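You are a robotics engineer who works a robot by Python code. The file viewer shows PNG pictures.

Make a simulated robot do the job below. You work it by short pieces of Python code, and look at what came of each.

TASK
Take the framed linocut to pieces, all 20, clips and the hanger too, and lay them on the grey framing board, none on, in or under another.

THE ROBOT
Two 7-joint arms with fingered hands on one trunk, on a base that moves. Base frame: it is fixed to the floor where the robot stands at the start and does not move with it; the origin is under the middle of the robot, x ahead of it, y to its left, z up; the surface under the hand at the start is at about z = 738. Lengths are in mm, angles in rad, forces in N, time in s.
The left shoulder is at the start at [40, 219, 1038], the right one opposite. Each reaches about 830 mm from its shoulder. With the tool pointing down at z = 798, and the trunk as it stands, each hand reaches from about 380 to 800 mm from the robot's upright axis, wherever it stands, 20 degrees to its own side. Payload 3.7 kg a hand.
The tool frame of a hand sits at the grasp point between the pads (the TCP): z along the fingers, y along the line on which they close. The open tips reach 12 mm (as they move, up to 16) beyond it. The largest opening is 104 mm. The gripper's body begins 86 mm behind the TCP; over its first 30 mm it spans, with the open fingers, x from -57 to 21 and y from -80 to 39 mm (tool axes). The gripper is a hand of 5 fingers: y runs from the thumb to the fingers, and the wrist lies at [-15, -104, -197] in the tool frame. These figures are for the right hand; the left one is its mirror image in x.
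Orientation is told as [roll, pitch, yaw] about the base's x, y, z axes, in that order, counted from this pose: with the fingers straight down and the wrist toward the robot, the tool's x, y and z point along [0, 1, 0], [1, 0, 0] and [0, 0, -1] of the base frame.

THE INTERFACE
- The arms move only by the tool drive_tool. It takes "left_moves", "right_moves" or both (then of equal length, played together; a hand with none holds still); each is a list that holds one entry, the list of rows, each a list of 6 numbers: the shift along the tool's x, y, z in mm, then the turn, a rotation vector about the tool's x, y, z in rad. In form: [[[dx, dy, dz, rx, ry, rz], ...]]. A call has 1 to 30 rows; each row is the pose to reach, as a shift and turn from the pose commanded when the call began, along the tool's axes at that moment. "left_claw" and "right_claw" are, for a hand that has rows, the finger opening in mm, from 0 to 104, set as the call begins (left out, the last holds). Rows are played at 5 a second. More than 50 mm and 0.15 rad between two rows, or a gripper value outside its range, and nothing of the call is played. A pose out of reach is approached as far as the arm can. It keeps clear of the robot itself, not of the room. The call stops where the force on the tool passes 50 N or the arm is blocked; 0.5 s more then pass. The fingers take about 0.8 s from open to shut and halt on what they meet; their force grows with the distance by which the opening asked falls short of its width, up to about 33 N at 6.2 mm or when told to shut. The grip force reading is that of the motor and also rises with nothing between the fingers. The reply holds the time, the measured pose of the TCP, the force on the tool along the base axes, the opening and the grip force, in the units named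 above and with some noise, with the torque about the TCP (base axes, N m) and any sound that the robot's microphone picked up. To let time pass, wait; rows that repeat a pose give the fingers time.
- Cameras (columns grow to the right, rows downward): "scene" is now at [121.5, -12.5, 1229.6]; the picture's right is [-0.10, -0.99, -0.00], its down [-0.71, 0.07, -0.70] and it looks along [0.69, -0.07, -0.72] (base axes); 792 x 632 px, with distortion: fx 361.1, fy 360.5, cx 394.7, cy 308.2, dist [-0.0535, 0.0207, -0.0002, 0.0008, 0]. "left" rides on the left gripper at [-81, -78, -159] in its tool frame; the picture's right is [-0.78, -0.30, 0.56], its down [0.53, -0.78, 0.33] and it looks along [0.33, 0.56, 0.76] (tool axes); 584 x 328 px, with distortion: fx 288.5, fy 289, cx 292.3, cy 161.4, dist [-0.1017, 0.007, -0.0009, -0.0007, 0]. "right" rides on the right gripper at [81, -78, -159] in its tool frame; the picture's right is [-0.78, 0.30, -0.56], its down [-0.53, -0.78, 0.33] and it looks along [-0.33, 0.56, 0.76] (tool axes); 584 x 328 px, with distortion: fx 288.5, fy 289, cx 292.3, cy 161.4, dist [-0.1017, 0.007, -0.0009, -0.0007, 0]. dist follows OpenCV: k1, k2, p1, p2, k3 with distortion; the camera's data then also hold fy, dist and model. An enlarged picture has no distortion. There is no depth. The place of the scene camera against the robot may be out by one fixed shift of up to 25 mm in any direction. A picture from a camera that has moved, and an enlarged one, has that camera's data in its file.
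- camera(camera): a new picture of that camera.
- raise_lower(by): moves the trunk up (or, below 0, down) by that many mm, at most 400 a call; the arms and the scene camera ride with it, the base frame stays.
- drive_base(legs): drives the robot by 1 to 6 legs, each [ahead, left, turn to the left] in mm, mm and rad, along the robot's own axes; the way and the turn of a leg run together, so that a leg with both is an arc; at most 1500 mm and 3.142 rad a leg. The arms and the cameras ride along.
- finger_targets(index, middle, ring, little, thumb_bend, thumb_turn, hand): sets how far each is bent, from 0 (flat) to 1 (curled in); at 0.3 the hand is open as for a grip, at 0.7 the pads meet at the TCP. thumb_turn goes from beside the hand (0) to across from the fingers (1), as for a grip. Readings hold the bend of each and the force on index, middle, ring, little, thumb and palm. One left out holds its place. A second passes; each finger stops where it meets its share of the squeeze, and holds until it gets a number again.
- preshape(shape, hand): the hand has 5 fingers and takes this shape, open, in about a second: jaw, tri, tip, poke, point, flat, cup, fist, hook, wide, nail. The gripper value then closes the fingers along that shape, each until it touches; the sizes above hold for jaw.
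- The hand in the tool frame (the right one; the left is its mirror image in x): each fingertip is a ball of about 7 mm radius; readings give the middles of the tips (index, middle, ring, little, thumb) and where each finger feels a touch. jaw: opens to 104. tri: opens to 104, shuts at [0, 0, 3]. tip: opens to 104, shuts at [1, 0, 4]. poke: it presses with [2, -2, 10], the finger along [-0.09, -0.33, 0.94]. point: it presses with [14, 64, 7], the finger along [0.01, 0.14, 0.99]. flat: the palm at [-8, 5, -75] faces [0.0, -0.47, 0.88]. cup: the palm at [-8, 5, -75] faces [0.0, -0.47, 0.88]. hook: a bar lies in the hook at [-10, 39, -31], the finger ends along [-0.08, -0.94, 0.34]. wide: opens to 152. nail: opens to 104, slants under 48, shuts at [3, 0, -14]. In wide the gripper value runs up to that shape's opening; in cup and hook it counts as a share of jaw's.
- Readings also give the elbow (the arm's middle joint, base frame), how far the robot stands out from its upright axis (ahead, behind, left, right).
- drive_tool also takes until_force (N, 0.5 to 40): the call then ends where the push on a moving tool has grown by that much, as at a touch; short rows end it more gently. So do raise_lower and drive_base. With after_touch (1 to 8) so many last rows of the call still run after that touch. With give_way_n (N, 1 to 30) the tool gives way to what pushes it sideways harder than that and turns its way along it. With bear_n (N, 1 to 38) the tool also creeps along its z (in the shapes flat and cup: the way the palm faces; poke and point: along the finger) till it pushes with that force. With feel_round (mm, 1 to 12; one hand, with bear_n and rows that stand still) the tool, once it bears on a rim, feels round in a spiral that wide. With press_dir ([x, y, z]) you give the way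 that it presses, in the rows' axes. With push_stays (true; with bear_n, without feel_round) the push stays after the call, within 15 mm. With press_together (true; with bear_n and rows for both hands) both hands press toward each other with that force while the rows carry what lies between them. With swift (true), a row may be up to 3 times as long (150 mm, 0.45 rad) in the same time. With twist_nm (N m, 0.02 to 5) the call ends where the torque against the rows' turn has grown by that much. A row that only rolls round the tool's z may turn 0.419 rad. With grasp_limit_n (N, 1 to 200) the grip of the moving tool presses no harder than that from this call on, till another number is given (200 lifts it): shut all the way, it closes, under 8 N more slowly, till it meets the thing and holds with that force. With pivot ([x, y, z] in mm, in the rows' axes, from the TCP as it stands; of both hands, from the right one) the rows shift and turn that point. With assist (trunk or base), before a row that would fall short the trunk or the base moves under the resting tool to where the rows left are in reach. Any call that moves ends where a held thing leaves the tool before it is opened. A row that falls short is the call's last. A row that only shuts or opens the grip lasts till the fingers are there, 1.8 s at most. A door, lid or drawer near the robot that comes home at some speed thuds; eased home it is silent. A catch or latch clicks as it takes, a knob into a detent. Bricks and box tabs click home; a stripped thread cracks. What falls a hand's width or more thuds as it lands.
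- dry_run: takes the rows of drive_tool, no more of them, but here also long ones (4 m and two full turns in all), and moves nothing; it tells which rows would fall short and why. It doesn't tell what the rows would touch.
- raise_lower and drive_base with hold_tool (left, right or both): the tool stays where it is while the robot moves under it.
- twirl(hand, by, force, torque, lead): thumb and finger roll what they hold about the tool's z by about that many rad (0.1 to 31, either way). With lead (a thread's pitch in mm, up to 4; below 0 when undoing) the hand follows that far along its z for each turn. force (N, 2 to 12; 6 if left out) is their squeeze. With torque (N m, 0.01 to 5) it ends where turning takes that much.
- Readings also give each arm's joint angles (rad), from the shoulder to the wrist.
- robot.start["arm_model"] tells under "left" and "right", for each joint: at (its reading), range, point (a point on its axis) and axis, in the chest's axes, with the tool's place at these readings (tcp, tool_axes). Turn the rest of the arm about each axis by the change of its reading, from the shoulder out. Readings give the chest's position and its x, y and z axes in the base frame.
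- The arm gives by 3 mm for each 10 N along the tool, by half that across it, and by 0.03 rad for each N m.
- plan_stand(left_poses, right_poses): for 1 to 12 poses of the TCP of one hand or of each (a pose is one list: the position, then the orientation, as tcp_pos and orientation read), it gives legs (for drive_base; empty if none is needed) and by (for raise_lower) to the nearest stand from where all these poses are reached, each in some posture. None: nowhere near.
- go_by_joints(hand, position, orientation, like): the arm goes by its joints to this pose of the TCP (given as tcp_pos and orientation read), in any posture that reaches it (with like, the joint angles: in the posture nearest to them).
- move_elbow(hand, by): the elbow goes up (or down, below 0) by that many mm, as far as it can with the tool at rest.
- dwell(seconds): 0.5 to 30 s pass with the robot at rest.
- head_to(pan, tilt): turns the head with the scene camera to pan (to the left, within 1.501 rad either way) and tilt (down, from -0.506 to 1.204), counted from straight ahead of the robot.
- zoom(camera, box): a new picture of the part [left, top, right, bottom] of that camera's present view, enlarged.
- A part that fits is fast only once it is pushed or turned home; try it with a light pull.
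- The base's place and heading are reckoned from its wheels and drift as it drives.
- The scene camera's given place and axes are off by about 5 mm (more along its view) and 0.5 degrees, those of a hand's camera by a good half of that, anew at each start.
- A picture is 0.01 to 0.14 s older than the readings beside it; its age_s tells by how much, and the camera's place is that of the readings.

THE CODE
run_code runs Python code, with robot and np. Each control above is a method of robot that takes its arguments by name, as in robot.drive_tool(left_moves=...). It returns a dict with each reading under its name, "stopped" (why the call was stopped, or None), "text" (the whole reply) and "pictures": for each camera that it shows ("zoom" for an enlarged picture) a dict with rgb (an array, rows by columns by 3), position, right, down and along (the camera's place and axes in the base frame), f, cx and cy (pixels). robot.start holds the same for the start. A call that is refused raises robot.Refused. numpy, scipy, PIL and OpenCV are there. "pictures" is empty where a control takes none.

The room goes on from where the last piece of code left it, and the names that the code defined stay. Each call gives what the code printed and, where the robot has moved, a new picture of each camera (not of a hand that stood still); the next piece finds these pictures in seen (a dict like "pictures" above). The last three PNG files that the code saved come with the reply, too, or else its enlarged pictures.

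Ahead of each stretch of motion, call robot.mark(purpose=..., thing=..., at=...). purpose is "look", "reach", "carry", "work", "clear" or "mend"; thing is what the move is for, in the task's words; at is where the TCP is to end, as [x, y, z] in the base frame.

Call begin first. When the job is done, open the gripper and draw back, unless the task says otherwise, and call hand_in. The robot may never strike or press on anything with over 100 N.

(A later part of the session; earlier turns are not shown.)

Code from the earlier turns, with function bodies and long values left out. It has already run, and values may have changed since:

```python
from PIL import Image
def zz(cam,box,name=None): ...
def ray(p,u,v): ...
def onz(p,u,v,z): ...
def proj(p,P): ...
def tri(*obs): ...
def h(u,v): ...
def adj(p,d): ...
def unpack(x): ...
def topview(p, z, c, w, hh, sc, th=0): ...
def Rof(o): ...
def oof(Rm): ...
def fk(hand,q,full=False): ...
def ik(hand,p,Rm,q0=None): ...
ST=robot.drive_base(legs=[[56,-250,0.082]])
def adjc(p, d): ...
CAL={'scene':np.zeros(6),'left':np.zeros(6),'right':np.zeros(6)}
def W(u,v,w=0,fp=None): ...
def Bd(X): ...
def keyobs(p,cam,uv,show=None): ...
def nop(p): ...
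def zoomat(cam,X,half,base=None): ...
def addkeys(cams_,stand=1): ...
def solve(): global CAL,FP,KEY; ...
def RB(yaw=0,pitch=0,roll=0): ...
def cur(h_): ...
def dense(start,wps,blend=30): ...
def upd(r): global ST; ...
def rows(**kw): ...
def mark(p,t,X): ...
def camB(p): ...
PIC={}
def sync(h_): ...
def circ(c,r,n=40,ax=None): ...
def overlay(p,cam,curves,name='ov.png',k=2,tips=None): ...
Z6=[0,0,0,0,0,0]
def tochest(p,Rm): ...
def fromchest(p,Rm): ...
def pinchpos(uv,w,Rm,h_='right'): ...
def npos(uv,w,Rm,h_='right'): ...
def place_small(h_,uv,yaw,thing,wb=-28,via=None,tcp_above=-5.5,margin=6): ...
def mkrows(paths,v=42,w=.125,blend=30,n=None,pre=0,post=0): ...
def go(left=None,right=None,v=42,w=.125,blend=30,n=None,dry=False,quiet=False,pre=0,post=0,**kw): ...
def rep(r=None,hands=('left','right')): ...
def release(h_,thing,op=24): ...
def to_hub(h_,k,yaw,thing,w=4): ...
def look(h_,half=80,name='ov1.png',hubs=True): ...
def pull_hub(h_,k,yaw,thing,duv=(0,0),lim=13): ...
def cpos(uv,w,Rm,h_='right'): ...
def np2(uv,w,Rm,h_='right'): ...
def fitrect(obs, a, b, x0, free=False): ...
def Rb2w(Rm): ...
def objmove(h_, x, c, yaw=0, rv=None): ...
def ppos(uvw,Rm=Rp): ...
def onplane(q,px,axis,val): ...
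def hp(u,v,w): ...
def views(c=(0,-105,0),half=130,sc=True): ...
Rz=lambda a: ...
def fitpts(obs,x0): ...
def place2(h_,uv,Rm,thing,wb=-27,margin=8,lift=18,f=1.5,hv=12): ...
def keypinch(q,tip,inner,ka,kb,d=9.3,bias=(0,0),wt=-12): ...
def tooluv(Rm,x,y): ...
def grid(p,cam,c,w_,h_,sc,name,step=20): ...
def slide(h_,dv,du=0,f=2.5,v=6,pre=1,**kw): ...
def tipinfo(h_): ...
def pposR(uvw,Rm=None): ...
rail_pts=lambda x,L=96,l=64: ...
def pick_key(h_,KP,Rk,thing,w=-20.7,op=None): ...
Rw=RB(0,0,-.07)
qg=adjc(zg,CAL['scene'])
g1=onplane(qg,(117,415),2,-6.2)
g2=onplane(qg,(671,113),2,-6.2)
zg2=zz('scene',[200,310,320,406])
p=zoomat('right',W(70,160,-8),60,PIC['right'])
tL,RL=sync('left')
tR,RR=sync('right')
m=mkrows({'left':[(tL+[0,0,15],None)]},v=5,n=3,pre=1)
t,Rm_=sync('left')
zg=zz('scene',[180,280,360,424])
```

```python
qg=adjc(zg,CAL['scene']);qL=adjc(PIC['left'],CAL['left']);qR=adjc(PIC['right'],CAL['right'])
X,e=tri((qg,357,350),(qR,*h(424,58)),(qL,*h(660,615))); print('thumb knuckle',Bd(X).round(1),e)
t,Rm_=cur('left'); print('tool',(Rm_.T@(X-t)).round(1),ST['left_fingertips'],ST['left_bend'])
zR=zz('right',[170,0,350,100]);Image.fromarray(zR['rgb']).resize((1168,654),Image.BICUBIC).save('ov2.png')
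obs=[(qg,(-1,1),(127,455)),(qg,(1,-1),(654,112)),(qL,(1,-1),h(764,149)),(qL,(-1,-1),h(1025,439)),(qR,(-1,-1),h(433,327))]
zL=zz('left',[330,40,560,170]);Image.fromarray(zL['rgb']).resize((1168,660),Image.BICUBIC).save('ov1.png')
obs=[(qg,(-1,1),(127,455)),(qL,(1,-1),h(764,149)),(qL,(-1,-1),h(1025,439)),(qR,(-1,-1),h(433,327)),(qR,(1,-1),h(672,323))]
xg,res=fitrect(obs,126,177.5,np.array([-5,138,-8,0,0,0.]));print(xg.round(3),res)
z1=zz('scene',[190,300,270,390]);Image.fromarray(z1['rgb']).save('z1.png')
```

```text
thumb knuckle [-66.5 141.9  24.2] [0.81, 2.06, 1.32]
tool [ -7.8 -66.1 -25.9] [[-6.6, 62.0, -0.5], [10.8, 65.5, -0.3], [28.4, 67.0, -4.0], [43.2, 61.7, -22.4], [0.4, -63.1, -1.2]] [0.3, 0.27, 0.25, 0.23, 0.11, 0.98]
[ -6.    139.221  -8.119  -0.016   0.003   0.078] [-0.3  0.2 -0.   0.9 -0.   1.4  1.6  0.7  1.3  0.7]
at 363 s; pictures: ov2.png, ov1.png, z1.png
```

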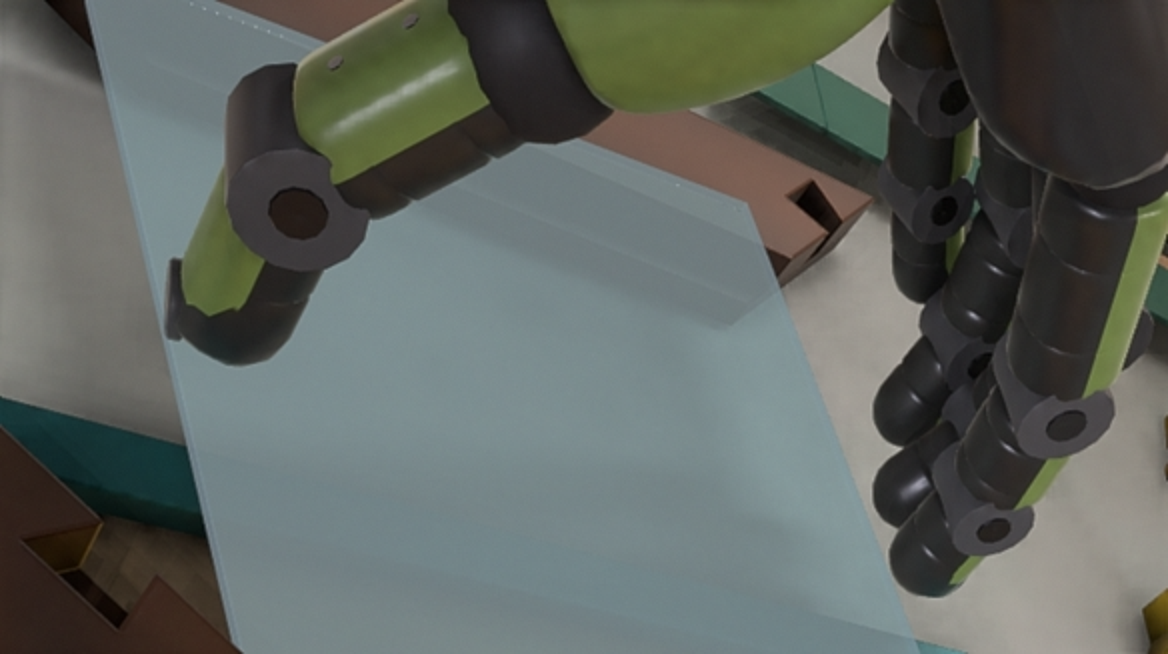

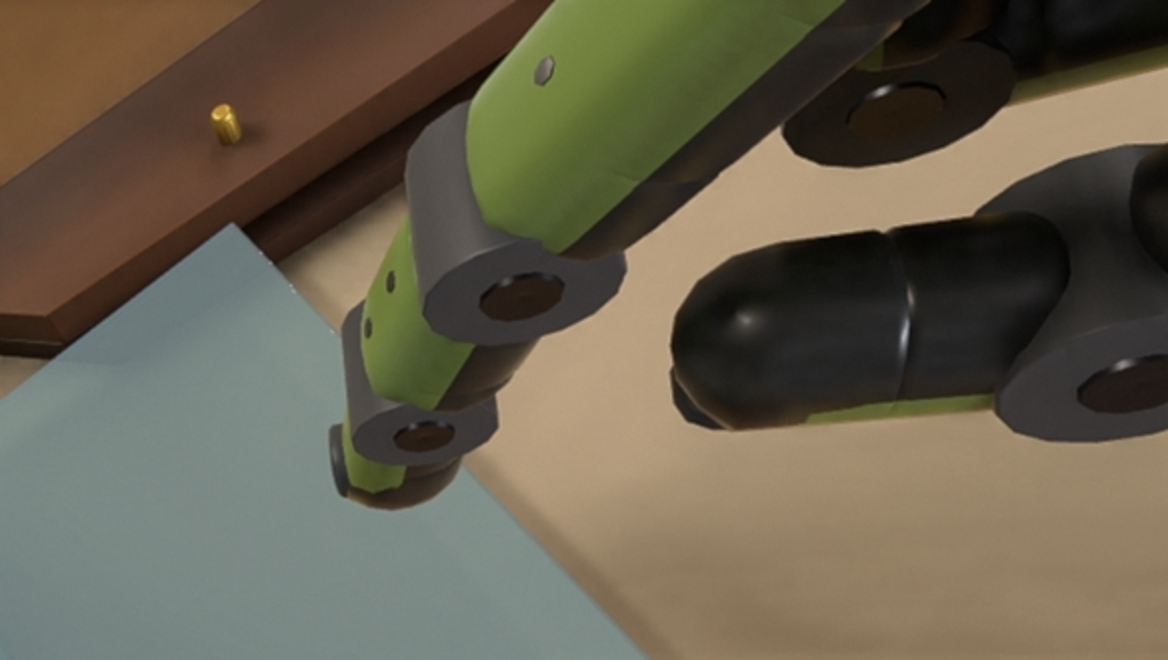

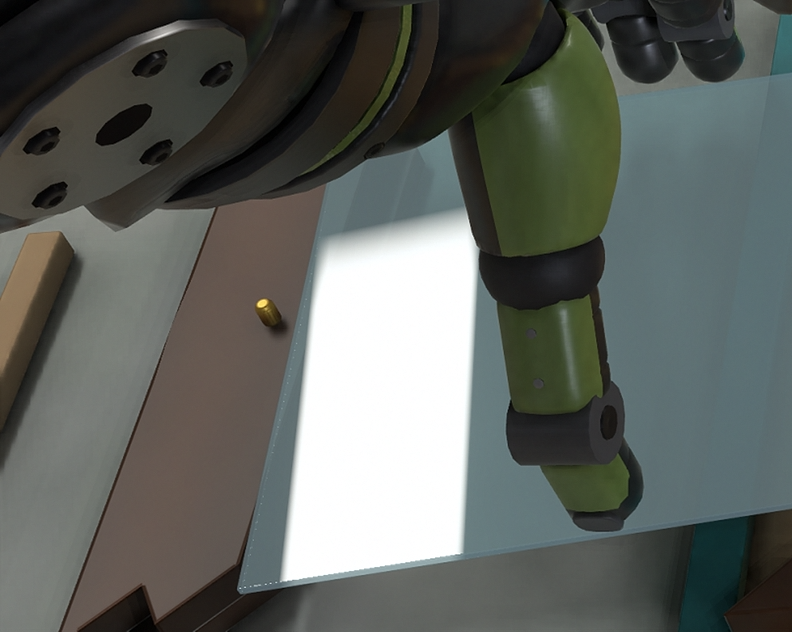

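```python
Rw2=RB(.078,-.035,-.02)
t,_=sync('left')
tg=W(-6.8,149.5,-23)
mark('mend','glass',tg)
r=go(left=[(W(-6.8,149.5,-3),Rw2),(tg,Rw2)],v=5,w=.06,blend=3,left_claw=139,until_force=2.5)
t,Rm_=sync('left'); print(Bd(t),[Bd(t+Rm_@np.array(f)).round(1) for f in ST['left_fingertips']],ST['left_bend'])
zg2=zz('scene',[200,310,320,406]);Image.fromarray(zg2['rgb']).save('z1.png')
sync('right');zR=zz('right',[170,0,350,100]);Image.fromarray(zR['rgb']).resize((1168,654),Image.BICUBIC).save('ov2.png')
```

```text
t 364.9 stopped: 
  left uvw [ -6.7 150.6 -22.3] rpy [-0.023 -0.039  0.077] F [0.2, 0.6, -0.2] T [-0.01, 0.03, 0.02] open 139.5 g 0.0 [0.1, 0.0, 0.0, 0.0, 0.0, 0.1] 
[ -5.619 149.245 -20.493] [array([ 70.3, 149.1,  -8.5]), array([ 70.6, 166.2, -10.2]), array([ 69.2, 183.4,  -6. ]), array([ 61.9, 198.7,  11.9]), array([-84.3, 143.1, -14.1])] [0.19, 0.2, 0.18, 0.08, 0.0, 1.0]
at 365 s; pictures: scene, left, z1.png, ov2.png
```

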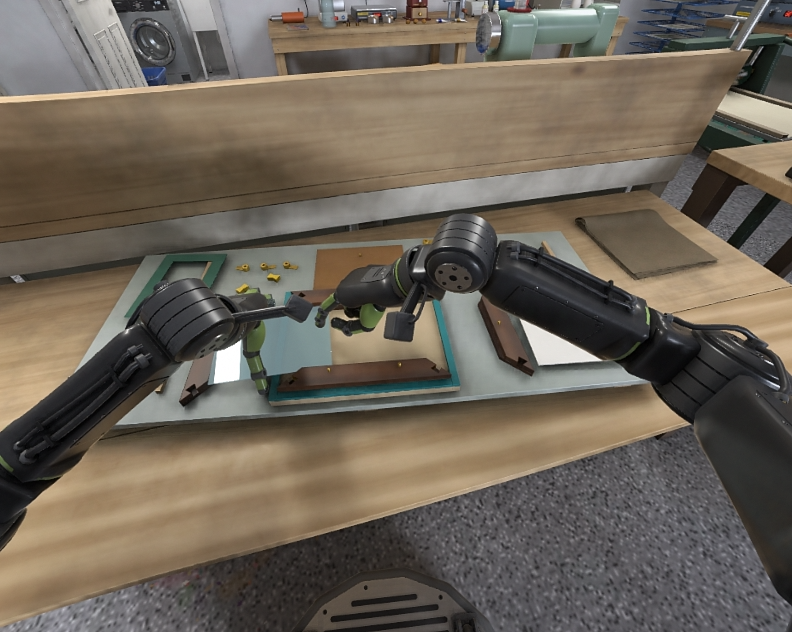

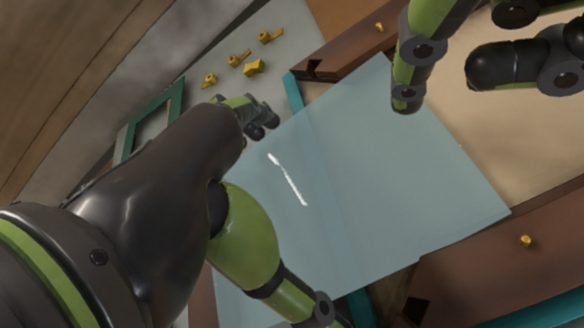

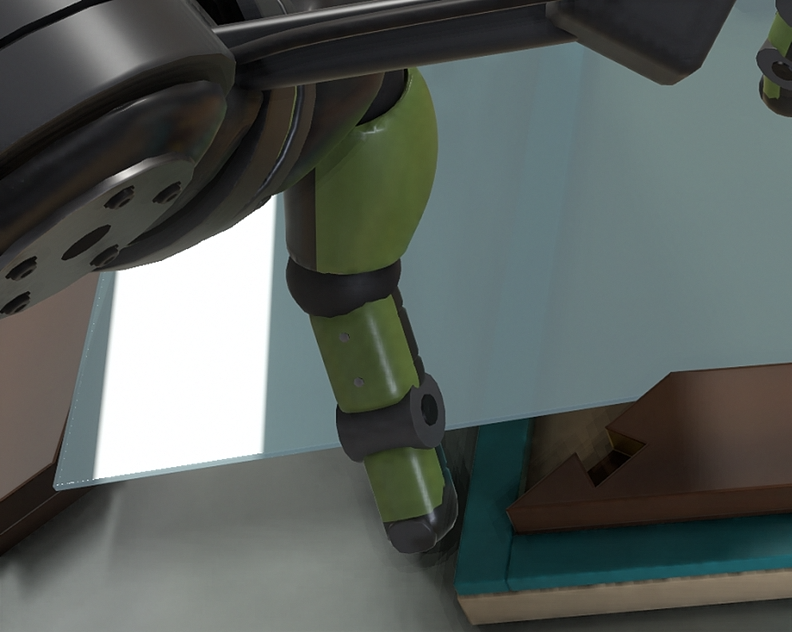

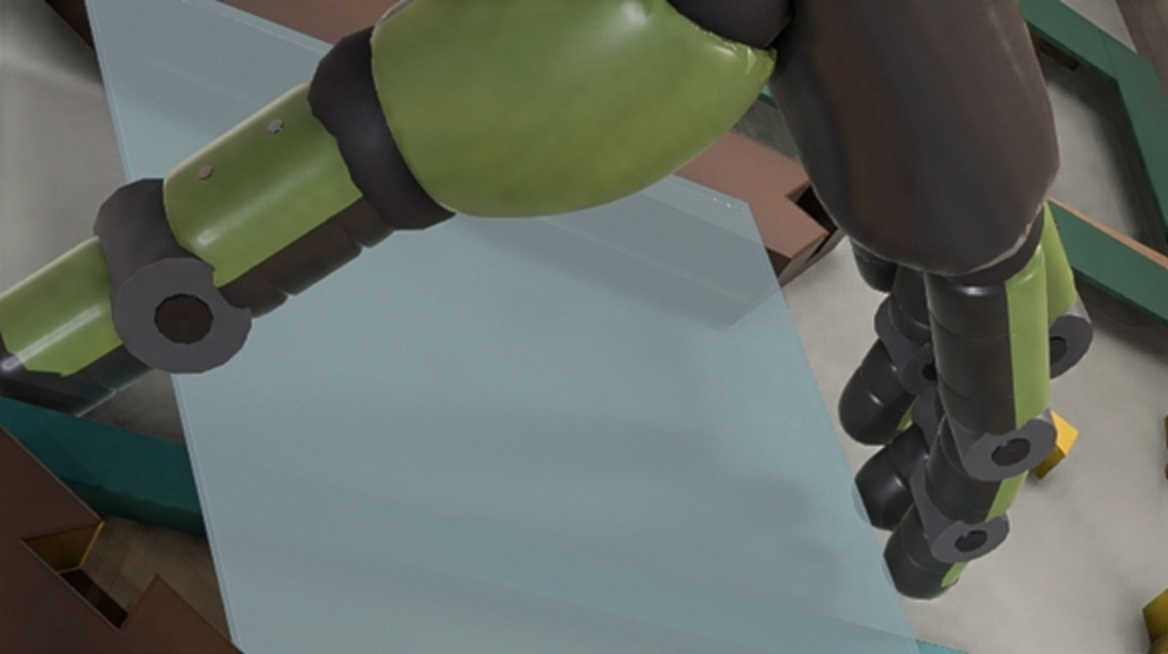

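```python
def ontool(q,px,xv,h_='left'):
    t,Rm=cur(h_); o,d=ray(q,*px); o2=Rm.T@(o-t); d2=Rm.T@d; return o2+d2*(xv-o2[0])/d2[0]
qz=adjc(zR,CAL['right'])
print('thumb knuckle',ontool(qz,h(184,318),-7.8).round(1),'tips',ST['left_fingertips'])
for xv in(-12,-13,-14): print('index dip',ontool(qz,h(970,540),xv).round(1),'pip',ontool(qz,h(1010,452),xv).round(1))
X,e=tri((adjc(zg2,CAL['scene']),429,409),(qz,*h(184,318))); t,Rm_=cur('left'); print((Rm_.T@(X-t)).round(1),e)
p=zoomat('left',W(62,160,-5),50,PIC['left']); overlay(p,'left',[],'ov1.png',tips='left')
z=zz('right',[280,30,370,100]);Image.fromarray(z['rgb']).resize((z['rgb'].shape[1]*2,z['rgb'].shape[0]*2),Image.BICUBIC).save('ov2.png')
```

```text
thumb knuckle [ -7.8 -70.  -30. ] tips [[-6.1, 76.1, -8.8], [10.9, 77.6, -7.5], [28.1, 77.7, -12.1], [43.5, 72.3, -30.6], [-0.4, -78.6, -9.5]]
index dip [-12.   67.4 -24.1] pip [-12.   58.7 -44.5]
index dip [-13.   66.1 -25.1] pip [-13.   57.5 -45.4]
index dip [-14.   64.8 -26.1] pip [-14.   56.3 -46.2]
[ -6.  -68.6 -29. ] [0.81, 0.81]
at 365 s; pictures: ov1.png, ov2.png
```

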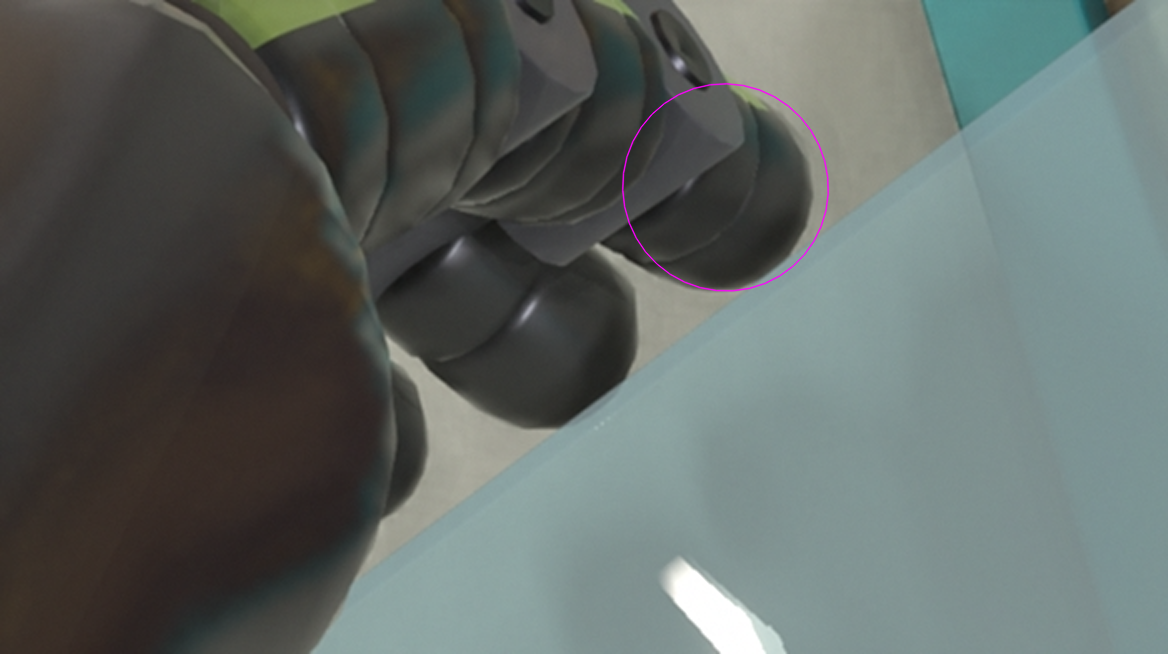

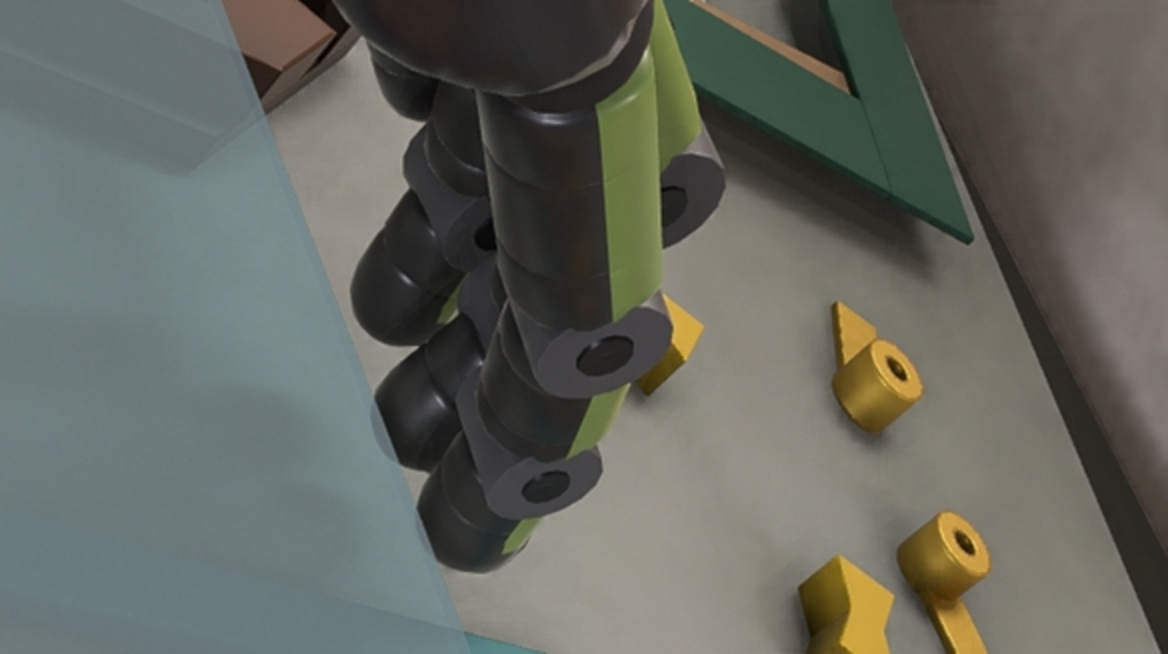

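```python
t,Rm_=cur('left')
X,e=tri((adjc(p,CAL['left']),*h(680,50)),(adjc(z,CAL['right']),*h(546,486))); print('index dip',(Rm_.T@(X-t)).round(1),e)
X,e=tri((adjc(p,CAL['left']),*h(535,3)),(adjc(z,CAL['right']),*h(605,355))); print('index pip',(Rm_.T@(X-t)).round(1),e)
# tip centres as the right camera sees them
im=[circ(t+Rm_@np.array(f),7,ax=t+Rm_@np.array(f)-z['position']) for f in ST['left_fingertips']]
overlay(z,'right',im,'ov2.png')
print(ST['text'])
```

```text
index dip [-15.3  65.7 -27.9] [2.01, 2.01]
index pip [-18.8  51.6 -50.9] [1.12, 1.12]
clock: 364.9
left_tcp_pos: [544.1, -53.3, 776.6]
left_orientation: [-0.023, -0.039, 0.162]
left_ft_force: [0.2, 0.6, -0.2]
left_ft_torque: [-0.01, 0.03, 0.02]
left_opening: 139.5
left_gripper_force: 0.0
left_shape: wide
left_bend: [0.19, 0.2, 0.18, 0.08, 0.0, 1.0]
left_finger forces: [0.1, 0.0, 0.0, 0.0, 0.0, 0.1]
left_fingertips: [[-6.1, 76.1, -8.8], [10.9, 77.6, -7.5], [28.1, 77.7, -12.1], [43.5, 72.3, -30.6], [-0.4, -78.6, -9.5]]
left_joint angles: [0.752, 0.616, -0.82, 2.063, 0.438, -1.651, 1.004]
left_elbow: [268.4, 166.7, 855.3]
right_tcp_pos: [540.5, -204.6, 813.2]
right_orientation: [0.0, -0.12, 1.088]
right_ft_force: [-0.6, -0.5, 0.1]
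right_ft_torque: [-0.06, 0.01, 0.02]
right_opening: 95.9
right_gripper_force: 0.0
right_shape: point
right_bend: [0.29, 1.0, 1.0, 1.0, 0.99, 0.87]
right_finger forces: [0.1, 0.0, 0.0, 0.0, 0.1, 0.0]
right_fingertips: [[14.3, 62.9, -0.3], [-10.1, -7.3, -56.6], [-25.4, -9.6, -62.8], [-37.0, -10.5, -66.6], [17.9, 31.4, -27.0]]
right_joint angles: [1.068, 0.536, -1.084, 1.873, 1.08, -1.129, 0.173]
right_elbow: [385.9, -583.2, 913.8]
left joints allow a turn about the tool's z of: [4.014, -0.524]
trunk travel left (down, up): [-279.0, 192.0]
robot x, y, heading: [71.6, -241.9, 0.081]
stands out: [580.0, 407.0, 467.0, 438.0]
chest position: [69.2, -243.5, 1042.5]
chest axes: [[0.9968, 0.0801, -0.0017], [-0.0801, 0.9968, -0.0003], [0.0017, 0.0005, 1.0]]
head pan, tilt: [-0.101, 0.799]
at 365 s; pictures: ov2.png
```

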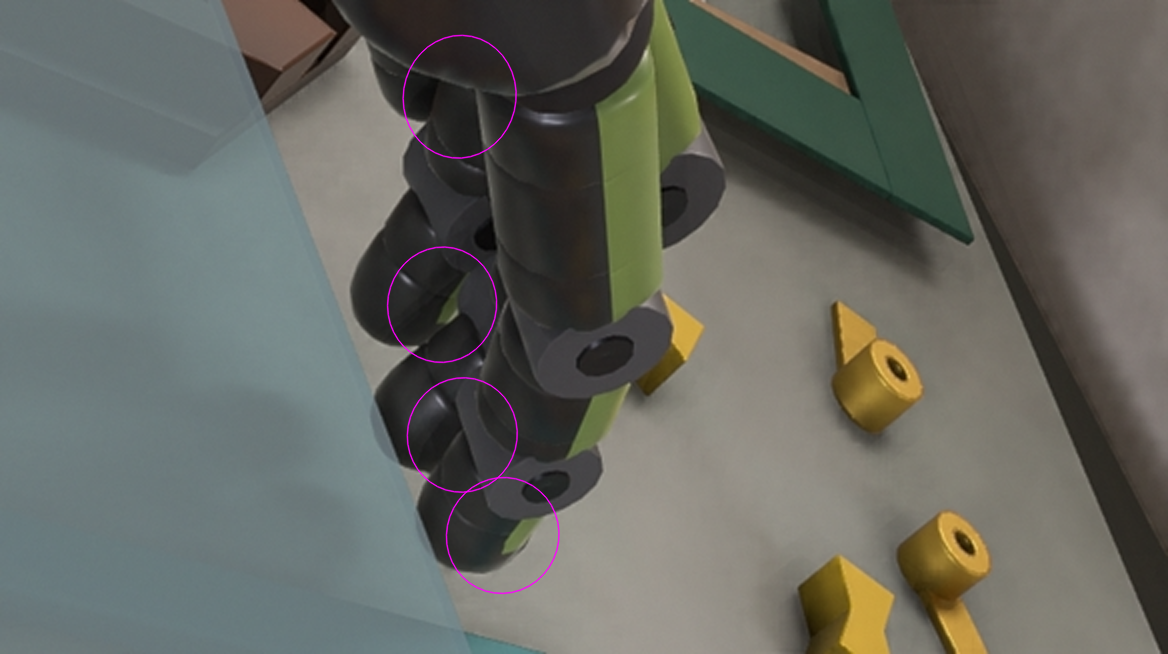

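```python
Rw3=RB(.078,-.015,-.02)
t,_=sync('left')
r=go(left=[(W(-6.6,149.3,-23.5),Rw3)],v=8,n=1,post=1,left_claw=120,grasp_limit_n=4)
r=upd(robot.dwell(seconds=0.5)) if ST['left_finger forces'][4]<1.5 else r
def depth():
    t,Rm_=cur('left')
    return [None if c is None or ff<.3 else round(f[2]-c[2],1) for c,f,ff in zip(ST['left_touch'],ST['left_fingertips'],ST['left_finger forces'])]
rep(ST,['left']); print('depth',depth())
t,Rm_=sync('left'); print(Bd(t),[Bd(t+Rm_@np.array(f)).round(1) for f in ST['left_fingertips']],ST['left_bend'])
print([None if c is None else Bd(t+Rm_@np.array(c)).round(1) for c in ST['left_touch']])
zg2=zz('scene',[200,310,320,406]);Image.fromarray(zg2['rgb']).save('z1.png')
sync('right');zR=zz('right',[160,0,360,112]);Image.fromarray(zR['rgb']).resize((1168,654),Image.BICUBIC).save('ov2.png')
```

```text
t 365.7 stopped: 
  left uvw [ -7.6 151.1 -23.9] rpy [-0.019 -0.015  0.078] F [0.5, -0.2, 3.0] T [0.03, -0.09, -0.05] open 134.1 g 4.2 [1.4, 1.3, 0.7, 0.0, 0.5, 0.0] [[-5.7, 65.8, -13.8], [15.2, 73.5, 3.4], [28.4, 65.4, -12.9], None, [1.4, -60.5, -16.8]]
t 366.2 stopped: 
  left uvw [ -7.4 151.  -23.7] rpy [-0.02  -0.019  0.076] F [2.4, 0.8, 3.5] T [0.06, -0.17, -0.03] open 128.2 g 4.1 [3.3, 2.1, 1.2, 0.0, 1.7, 0.0] [[-6.3, 65.2, -14.3], [13.6, 74.2, 5.1], [28.3, 65.4, -13.0], None, [0.6, -62.1, -15.8]]
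  > left_mean force: [1.86, 0.5, 2.32]
depth [8.2, -8.3, 6.7, None, 11.4]
[ -7.633 149.458 -23.48 ] [array([ 65.3, 149.3, -15.8]), array([ 61.5, 166.2, -19.1]), array([ 60.3, 183.1, -16.3]), array([ 51. , 198.2,   0.1]), array([-79.4, 144.1, -20.6])] [0.22, 0.24, 0.22, 0.24, 0.0, 1.0]
[array([ 57.5, 148.5,  -7.7]), array([ 65.4, 168.7, -27.3]), array([ 55.1, 183. ,  -9.7]), None, array([-69.9, 145.5,  -9. ])]
at 366 s; pictures: scene, left, z1.png, ov2.png
```

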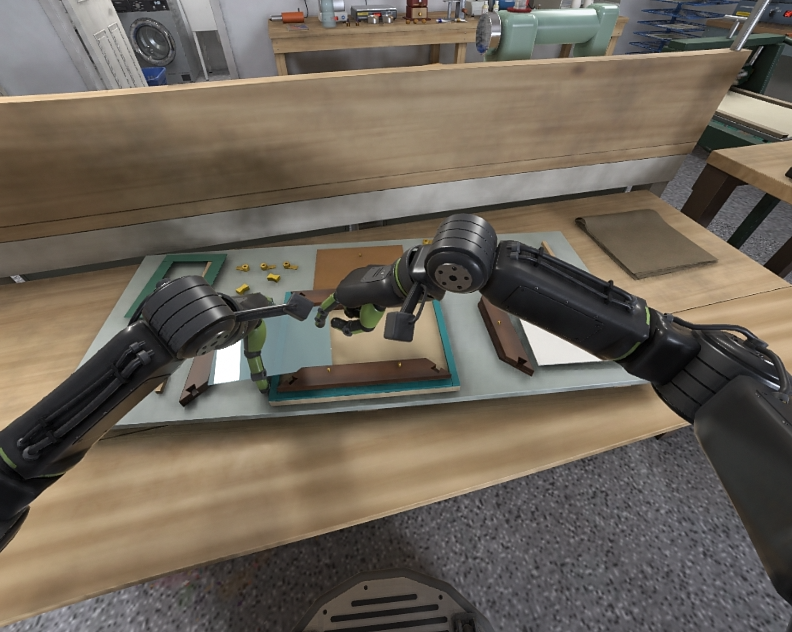

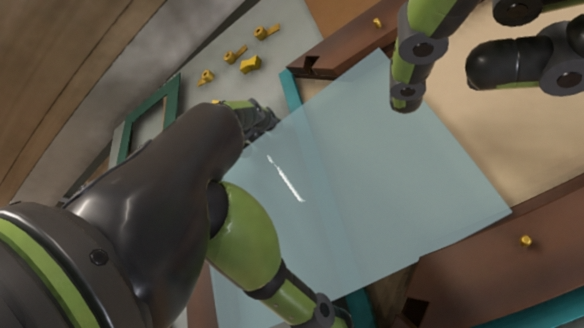

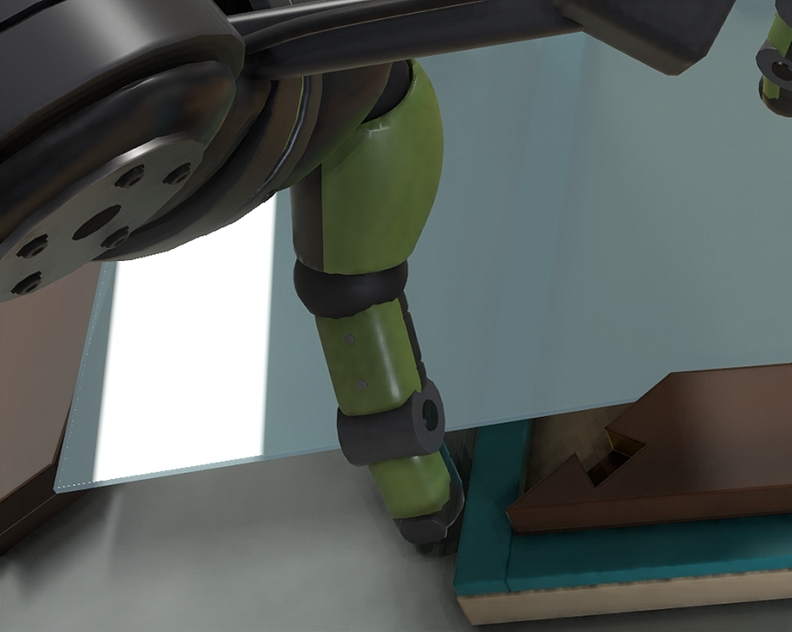

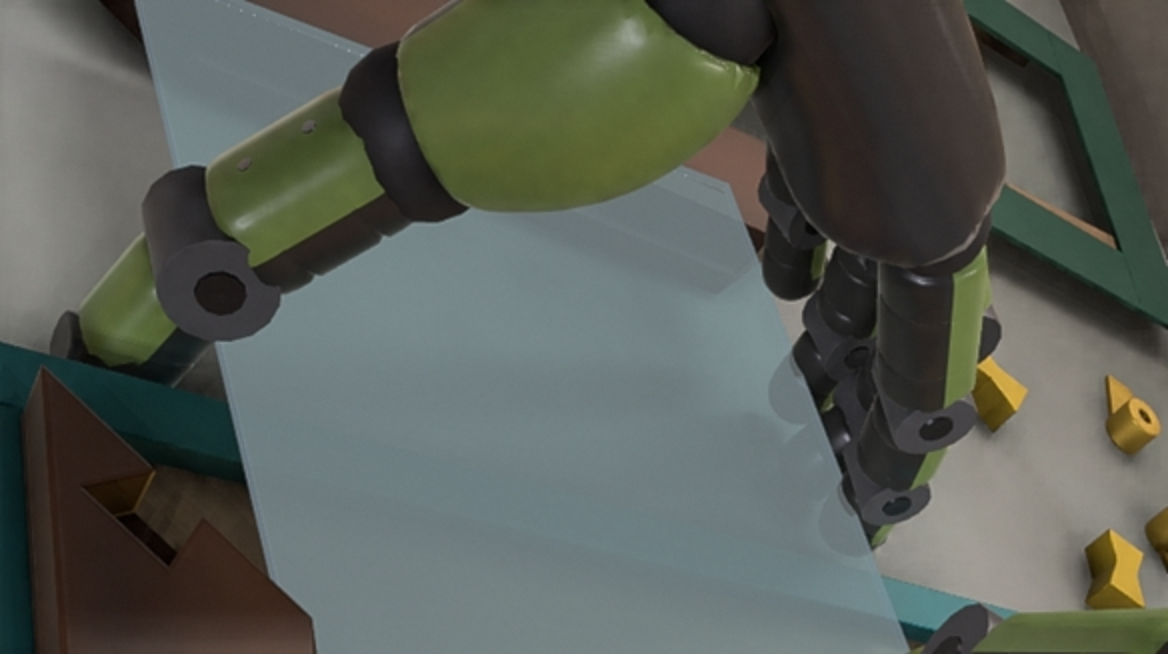

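```python
t,Rm_=sync('left')
c=W(-0.3,70,-8); D=Rz(-.074)
tn=c+D@(t-c)+[0,0,1.0]
print(Bd(tn))
mark('mend','glass',tn)
r=go(left=[(tn,D@Rm_)],v=3,n=2,post=2)
print('depth',depth())
t,Rm_=sync('left'); print(Bd(t),[Bd(t+Rm_@np.array(f)).round(1) for f in ST['left_fingertips']],ST['left_bend'])
print([None if c is None else Bd(t+Rm_@np.array(c)).round(1) for c in ST['left_touch']])
zg=zz('scene',[180,280,360,424]);Image.fromarray(zg['rgb']).save('z1.png')
zL=zz('left',[330,30,560,290]);Image.fromarray(zL['rgb']).resize((zL['rgb'].shape[1]*2,zL['rgb'].shape[0]*2),Image.BICUBIC).save('ov1.png')
```

```text
[ -1.738 149.783 -22.48 ]
t 367.1 stopped: 
  left uvw [ -0.8 149.6 -23.5] rpy [-0.017 -0.023  0.011] F [-1.8, 1.5, 4.2] T [0.07, -0.28, 0.12] open 127.4 g 4.1 [3.0, 4.0, 1.2, 0.0, 4.5, 0.1] [[-6.3, 64.8, -13.1], [13.2, 70.4, 4.0], [27.4, 64.1, -11.9], None, [0.4, -62.5, -16.5]]
  > left_mean force: [-1.55, 0.69, 4.96]
depth [7.8, -6.3, 6.4, None, 10.1]
[ -1.423 149.202 -23.67 ] [array([ 70. , 144.9, -16.9]), array([ 66.2, 162.5, -20.2]), array([ 68.2, 178.5, -17.3]), array([ 60.4, 193.7,   0. ]), array([-72.9, 147.4, -18.7])] [0.22, 0.25, 0.23, 0.23, 0.0, 1.0]
[array([ 63.2, 143.8,  -9.2]), array([ 68.9, 163.1, -26.5]), array([ 62.1, 177.5, -11. ]), None, array([-64.2, 149.2,  -8.4])]
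at 367 s; pictures: scene, left, z1.png, ov1.png
```

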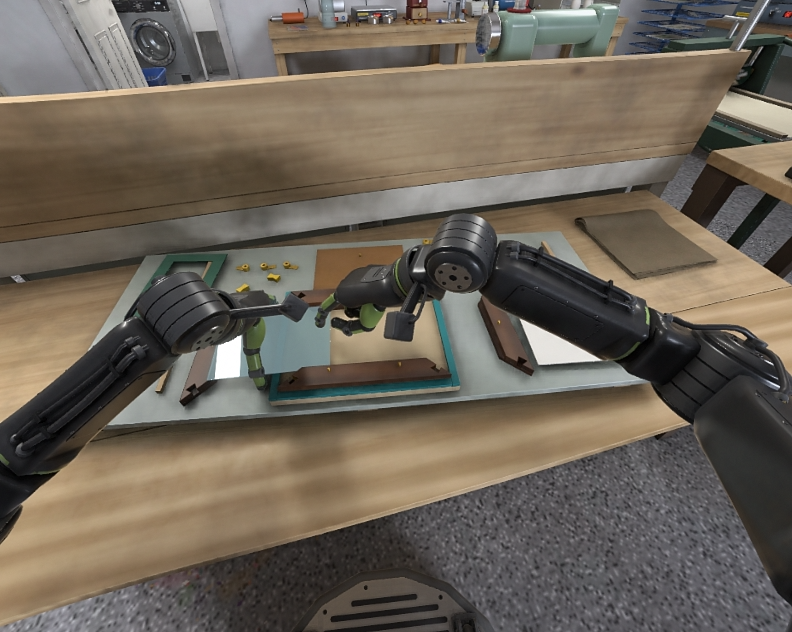

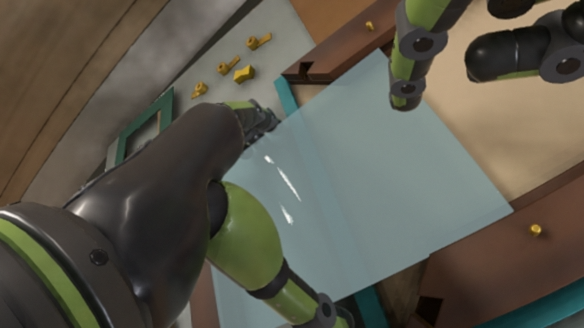

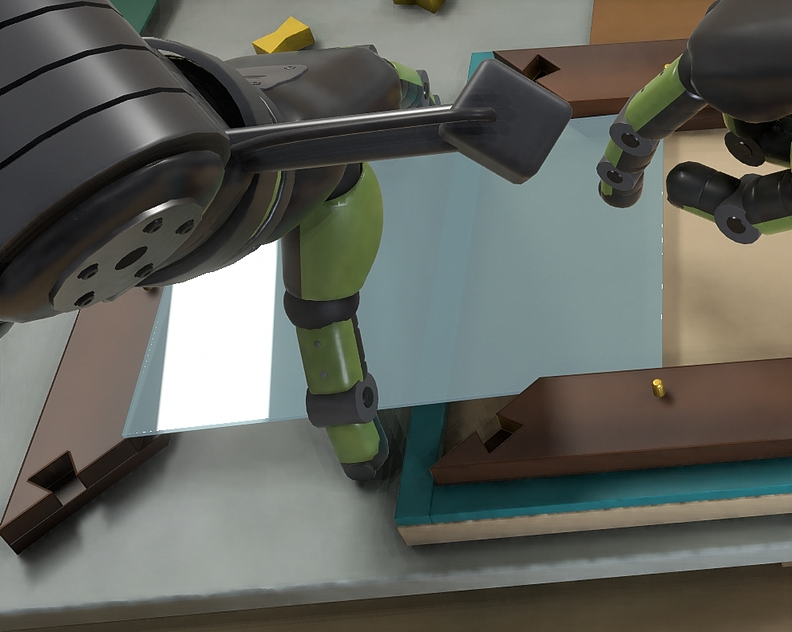

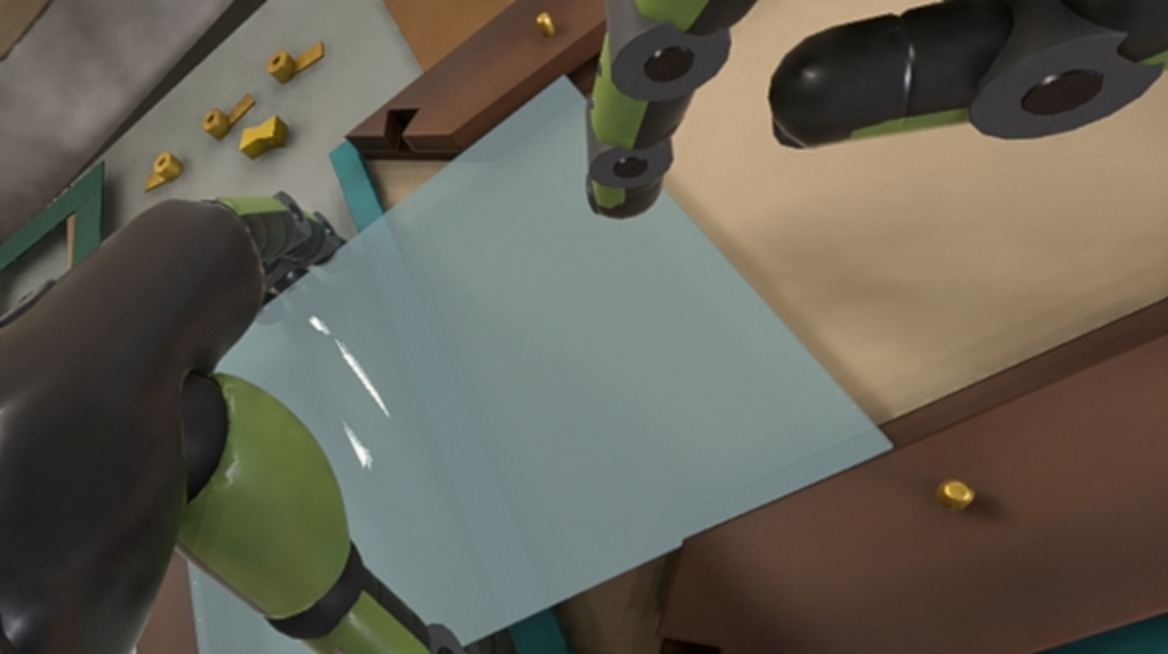

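```python
qz=adjc(zL,CAL['left'])
print([onplane(qz,h(*px),2,-5.8).round(1) for px in[(566,74),(891,447)]],[onplane(qz,h(*px),2,0).round(1) for px in[(450,137),(684,540)]])
tL,RL=sync('left');tR,RR=sync('right')
up=lambda Rm,d:[float(x) for x in np.r_[Rm.T@np.array([0,0,d]),0,0,0]]
m1=dict(left_moves=[[up(RL,5),up(RL,12),up(RL,19)]],right_moves=[[up(RR,5),up(RR,10),up(RR,12)]])
keep=dict(ST)
ST['left_tcp_pos']=tL+[0,0,19];ST['right_tcp_pos']=tR+[0,0,12]
Rw4=Rz(-.008)@RL
m2=mkrows({'left':[(W(-4,200,-2.5),None),(W(-21.5,365,-2.5),Rw4),(W(-21.5,366,-18),Rw4)],'right':[(W(-80,0,32),RB(0))]},v=38,w=.13,blend=14)
ST=keep
print(len(m2['left_moves'][0]))
d0=depth()
mark('carry','glass',W(-21.5,366,-22))
r=upd(robot.drive_tool(**m1)); d1=depth(); print(r['clock'],r['stopped'],d0,d1,ST['left_finger forces'],ST['left_ft_force'])
good=(not r['stopped']) and d1[4] is not None and d1[4]>6.5 and d1[0] is not None and d1[0]>4.5
if good:
    r=upd(robot.drive_tool(**m2)); print(r['clock'],r['stopped'],depth(),ST['left_finger forces'],ST['left_ft_force'],Bd(ST['left_tcp_pos']))
    if not r['stopped']:
        r=upd(robot.drive_tool(left_moves=[[up(RL,-2),up(RL,-4),up(RL,-6)]],until_force=2)); print(r['clock'],r['stopped'],depth(),ST['left_finger forces'],ST['left_ft_force'],Bd(ST['left_tcp_pos']))
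elif not r['stopped']:
    r=upd(robot.drive_tool(left_moves=[[up(RL,-8),up(RL,-15)]])); print('lowered',depth())
zg=zz('scene',[30,290,270,450]);Image.fromarray(zg['rgb']).save('z1.png')
```

```text
[array([63.5, 50.6, -5.8]), array([-61.5,  48.5,  -5.8])] [array([65.4, 87.6,  0. ]), array([-62.9,  87.3,   0. ])]
11
368.5 stopped in row 3 (left hand): the held thing left the tool; the commanded pose is now the measured one [7.8, -6.3, 6.4, None, 10.1] [-6.6, -5.5, None, None, -6.0] [0.4, 0.5, 0.0, 0.1, 2.0, 0.0] [-1.3, -0.3, 2.0]
at 369 s; pictures: scene, right, left, z1.png
```

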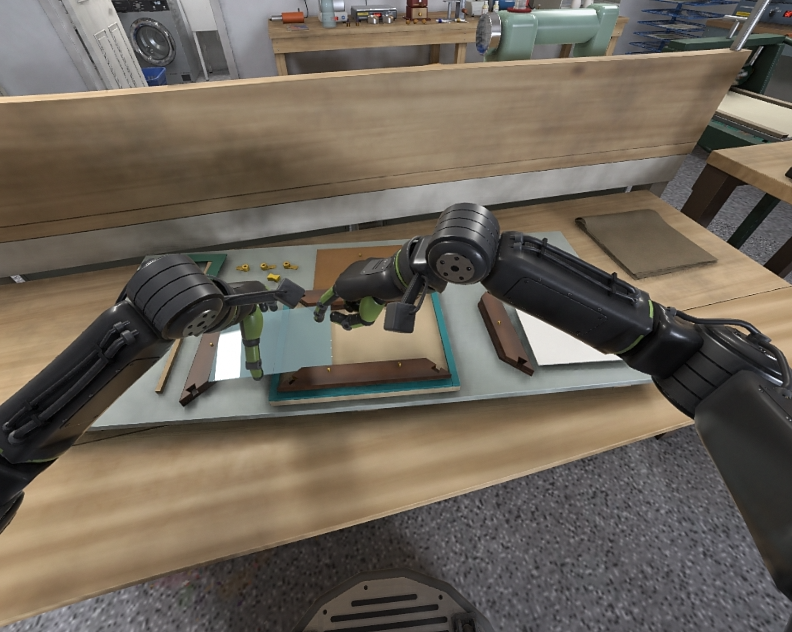

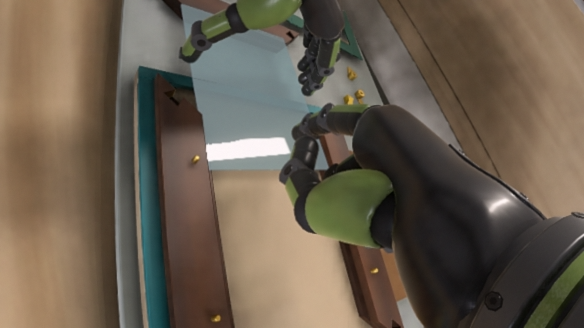

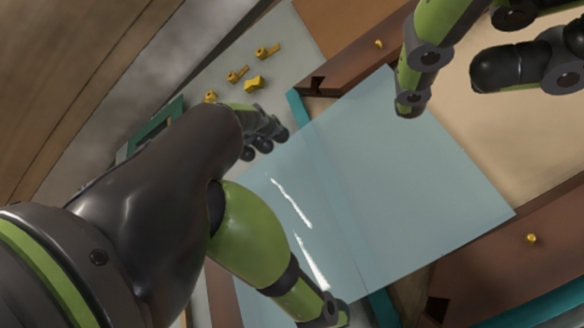

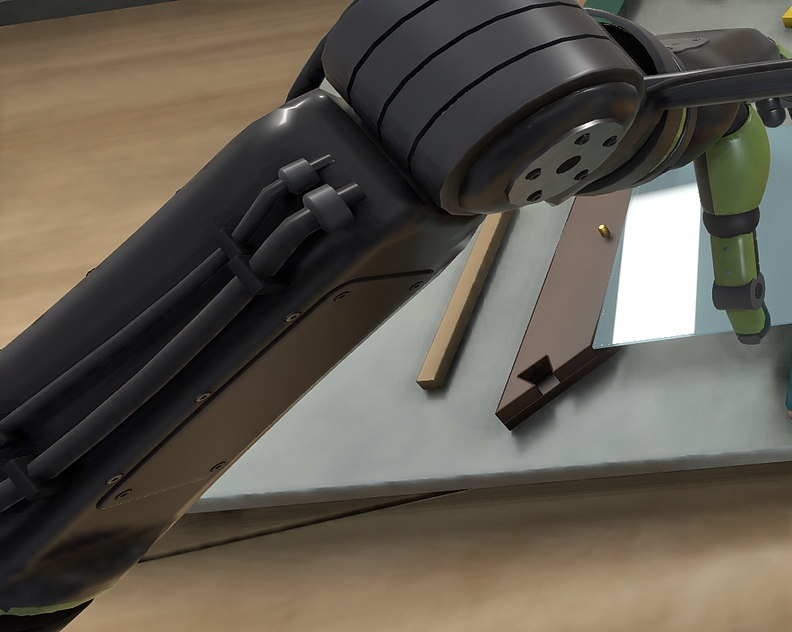

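```python
t,Rm_=sync('left');sync('right'); rep(); print(Bd(t),[Bd(t+Rm_@np.array(f)).round(1) for f in ST['left_fingertips']],ST['left_bend'])
zg=zz('scene',[180,280,360,424]);Image.fromarray(zg['rgb']).save('z1.png')
Image.fromarray(PIC['left']['rgb']).resize((1168,656),Image.BICUBIC).save('l.png')
zR=zz('right',[140,0,460,180]);Image.fromarray(zR['rgb']).resize((1168,656),Image.BICUBIC).save('ov2.png');print(zR['rgb'].shape)
```

```text
t 368.5 stopped: stopped in row 3 (left hand): the held thing left the tool; the commanded pose is now the 
  left uvw [ -1.1 150.5  -4.8] rpy [-0.017 -0.011  0.008] F [-1.3, -0.3, 2.0] T [0.0, 0.09, 0.03] open 122.1 g 3.7 [0.4, 0.5, 0.0, 0.1, 2.0, 0.0] [[-5.9, 63.0, 4.2], [11.4, 61.8, 4.8], None, None, [0.2, -64.0, 3.5]]
  right uvw [-24.2   0.1  29.6] rpy [-0.001 -0.119  1.005] F [-0.2, -1.0, 0.2] T [0.01, 0.0, -0.01] open 95.9 g 0.0 [0.0, 0.0, 0.0, 0.0, 0.0, 0.0] [[13.9, 62.1, 5.1], None, None, None, None]
[ -1.053 150.499  -4.84 ] [array([ 64.5, 145. ,  -1.6]), array([ 65. , 162.4,  -3.6]), array([ 65.3, 178. ,  -0.5]), array([ 62.2, 194.4,  20.5]), array([-67.2, 150.1,  -3.1])] [0.28, 0.26, 0.25, 0.21, 0.04, 0.99]
(327, 584, 3)
at 369 s; pictures: z1.png, l.png, ov2.png
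```

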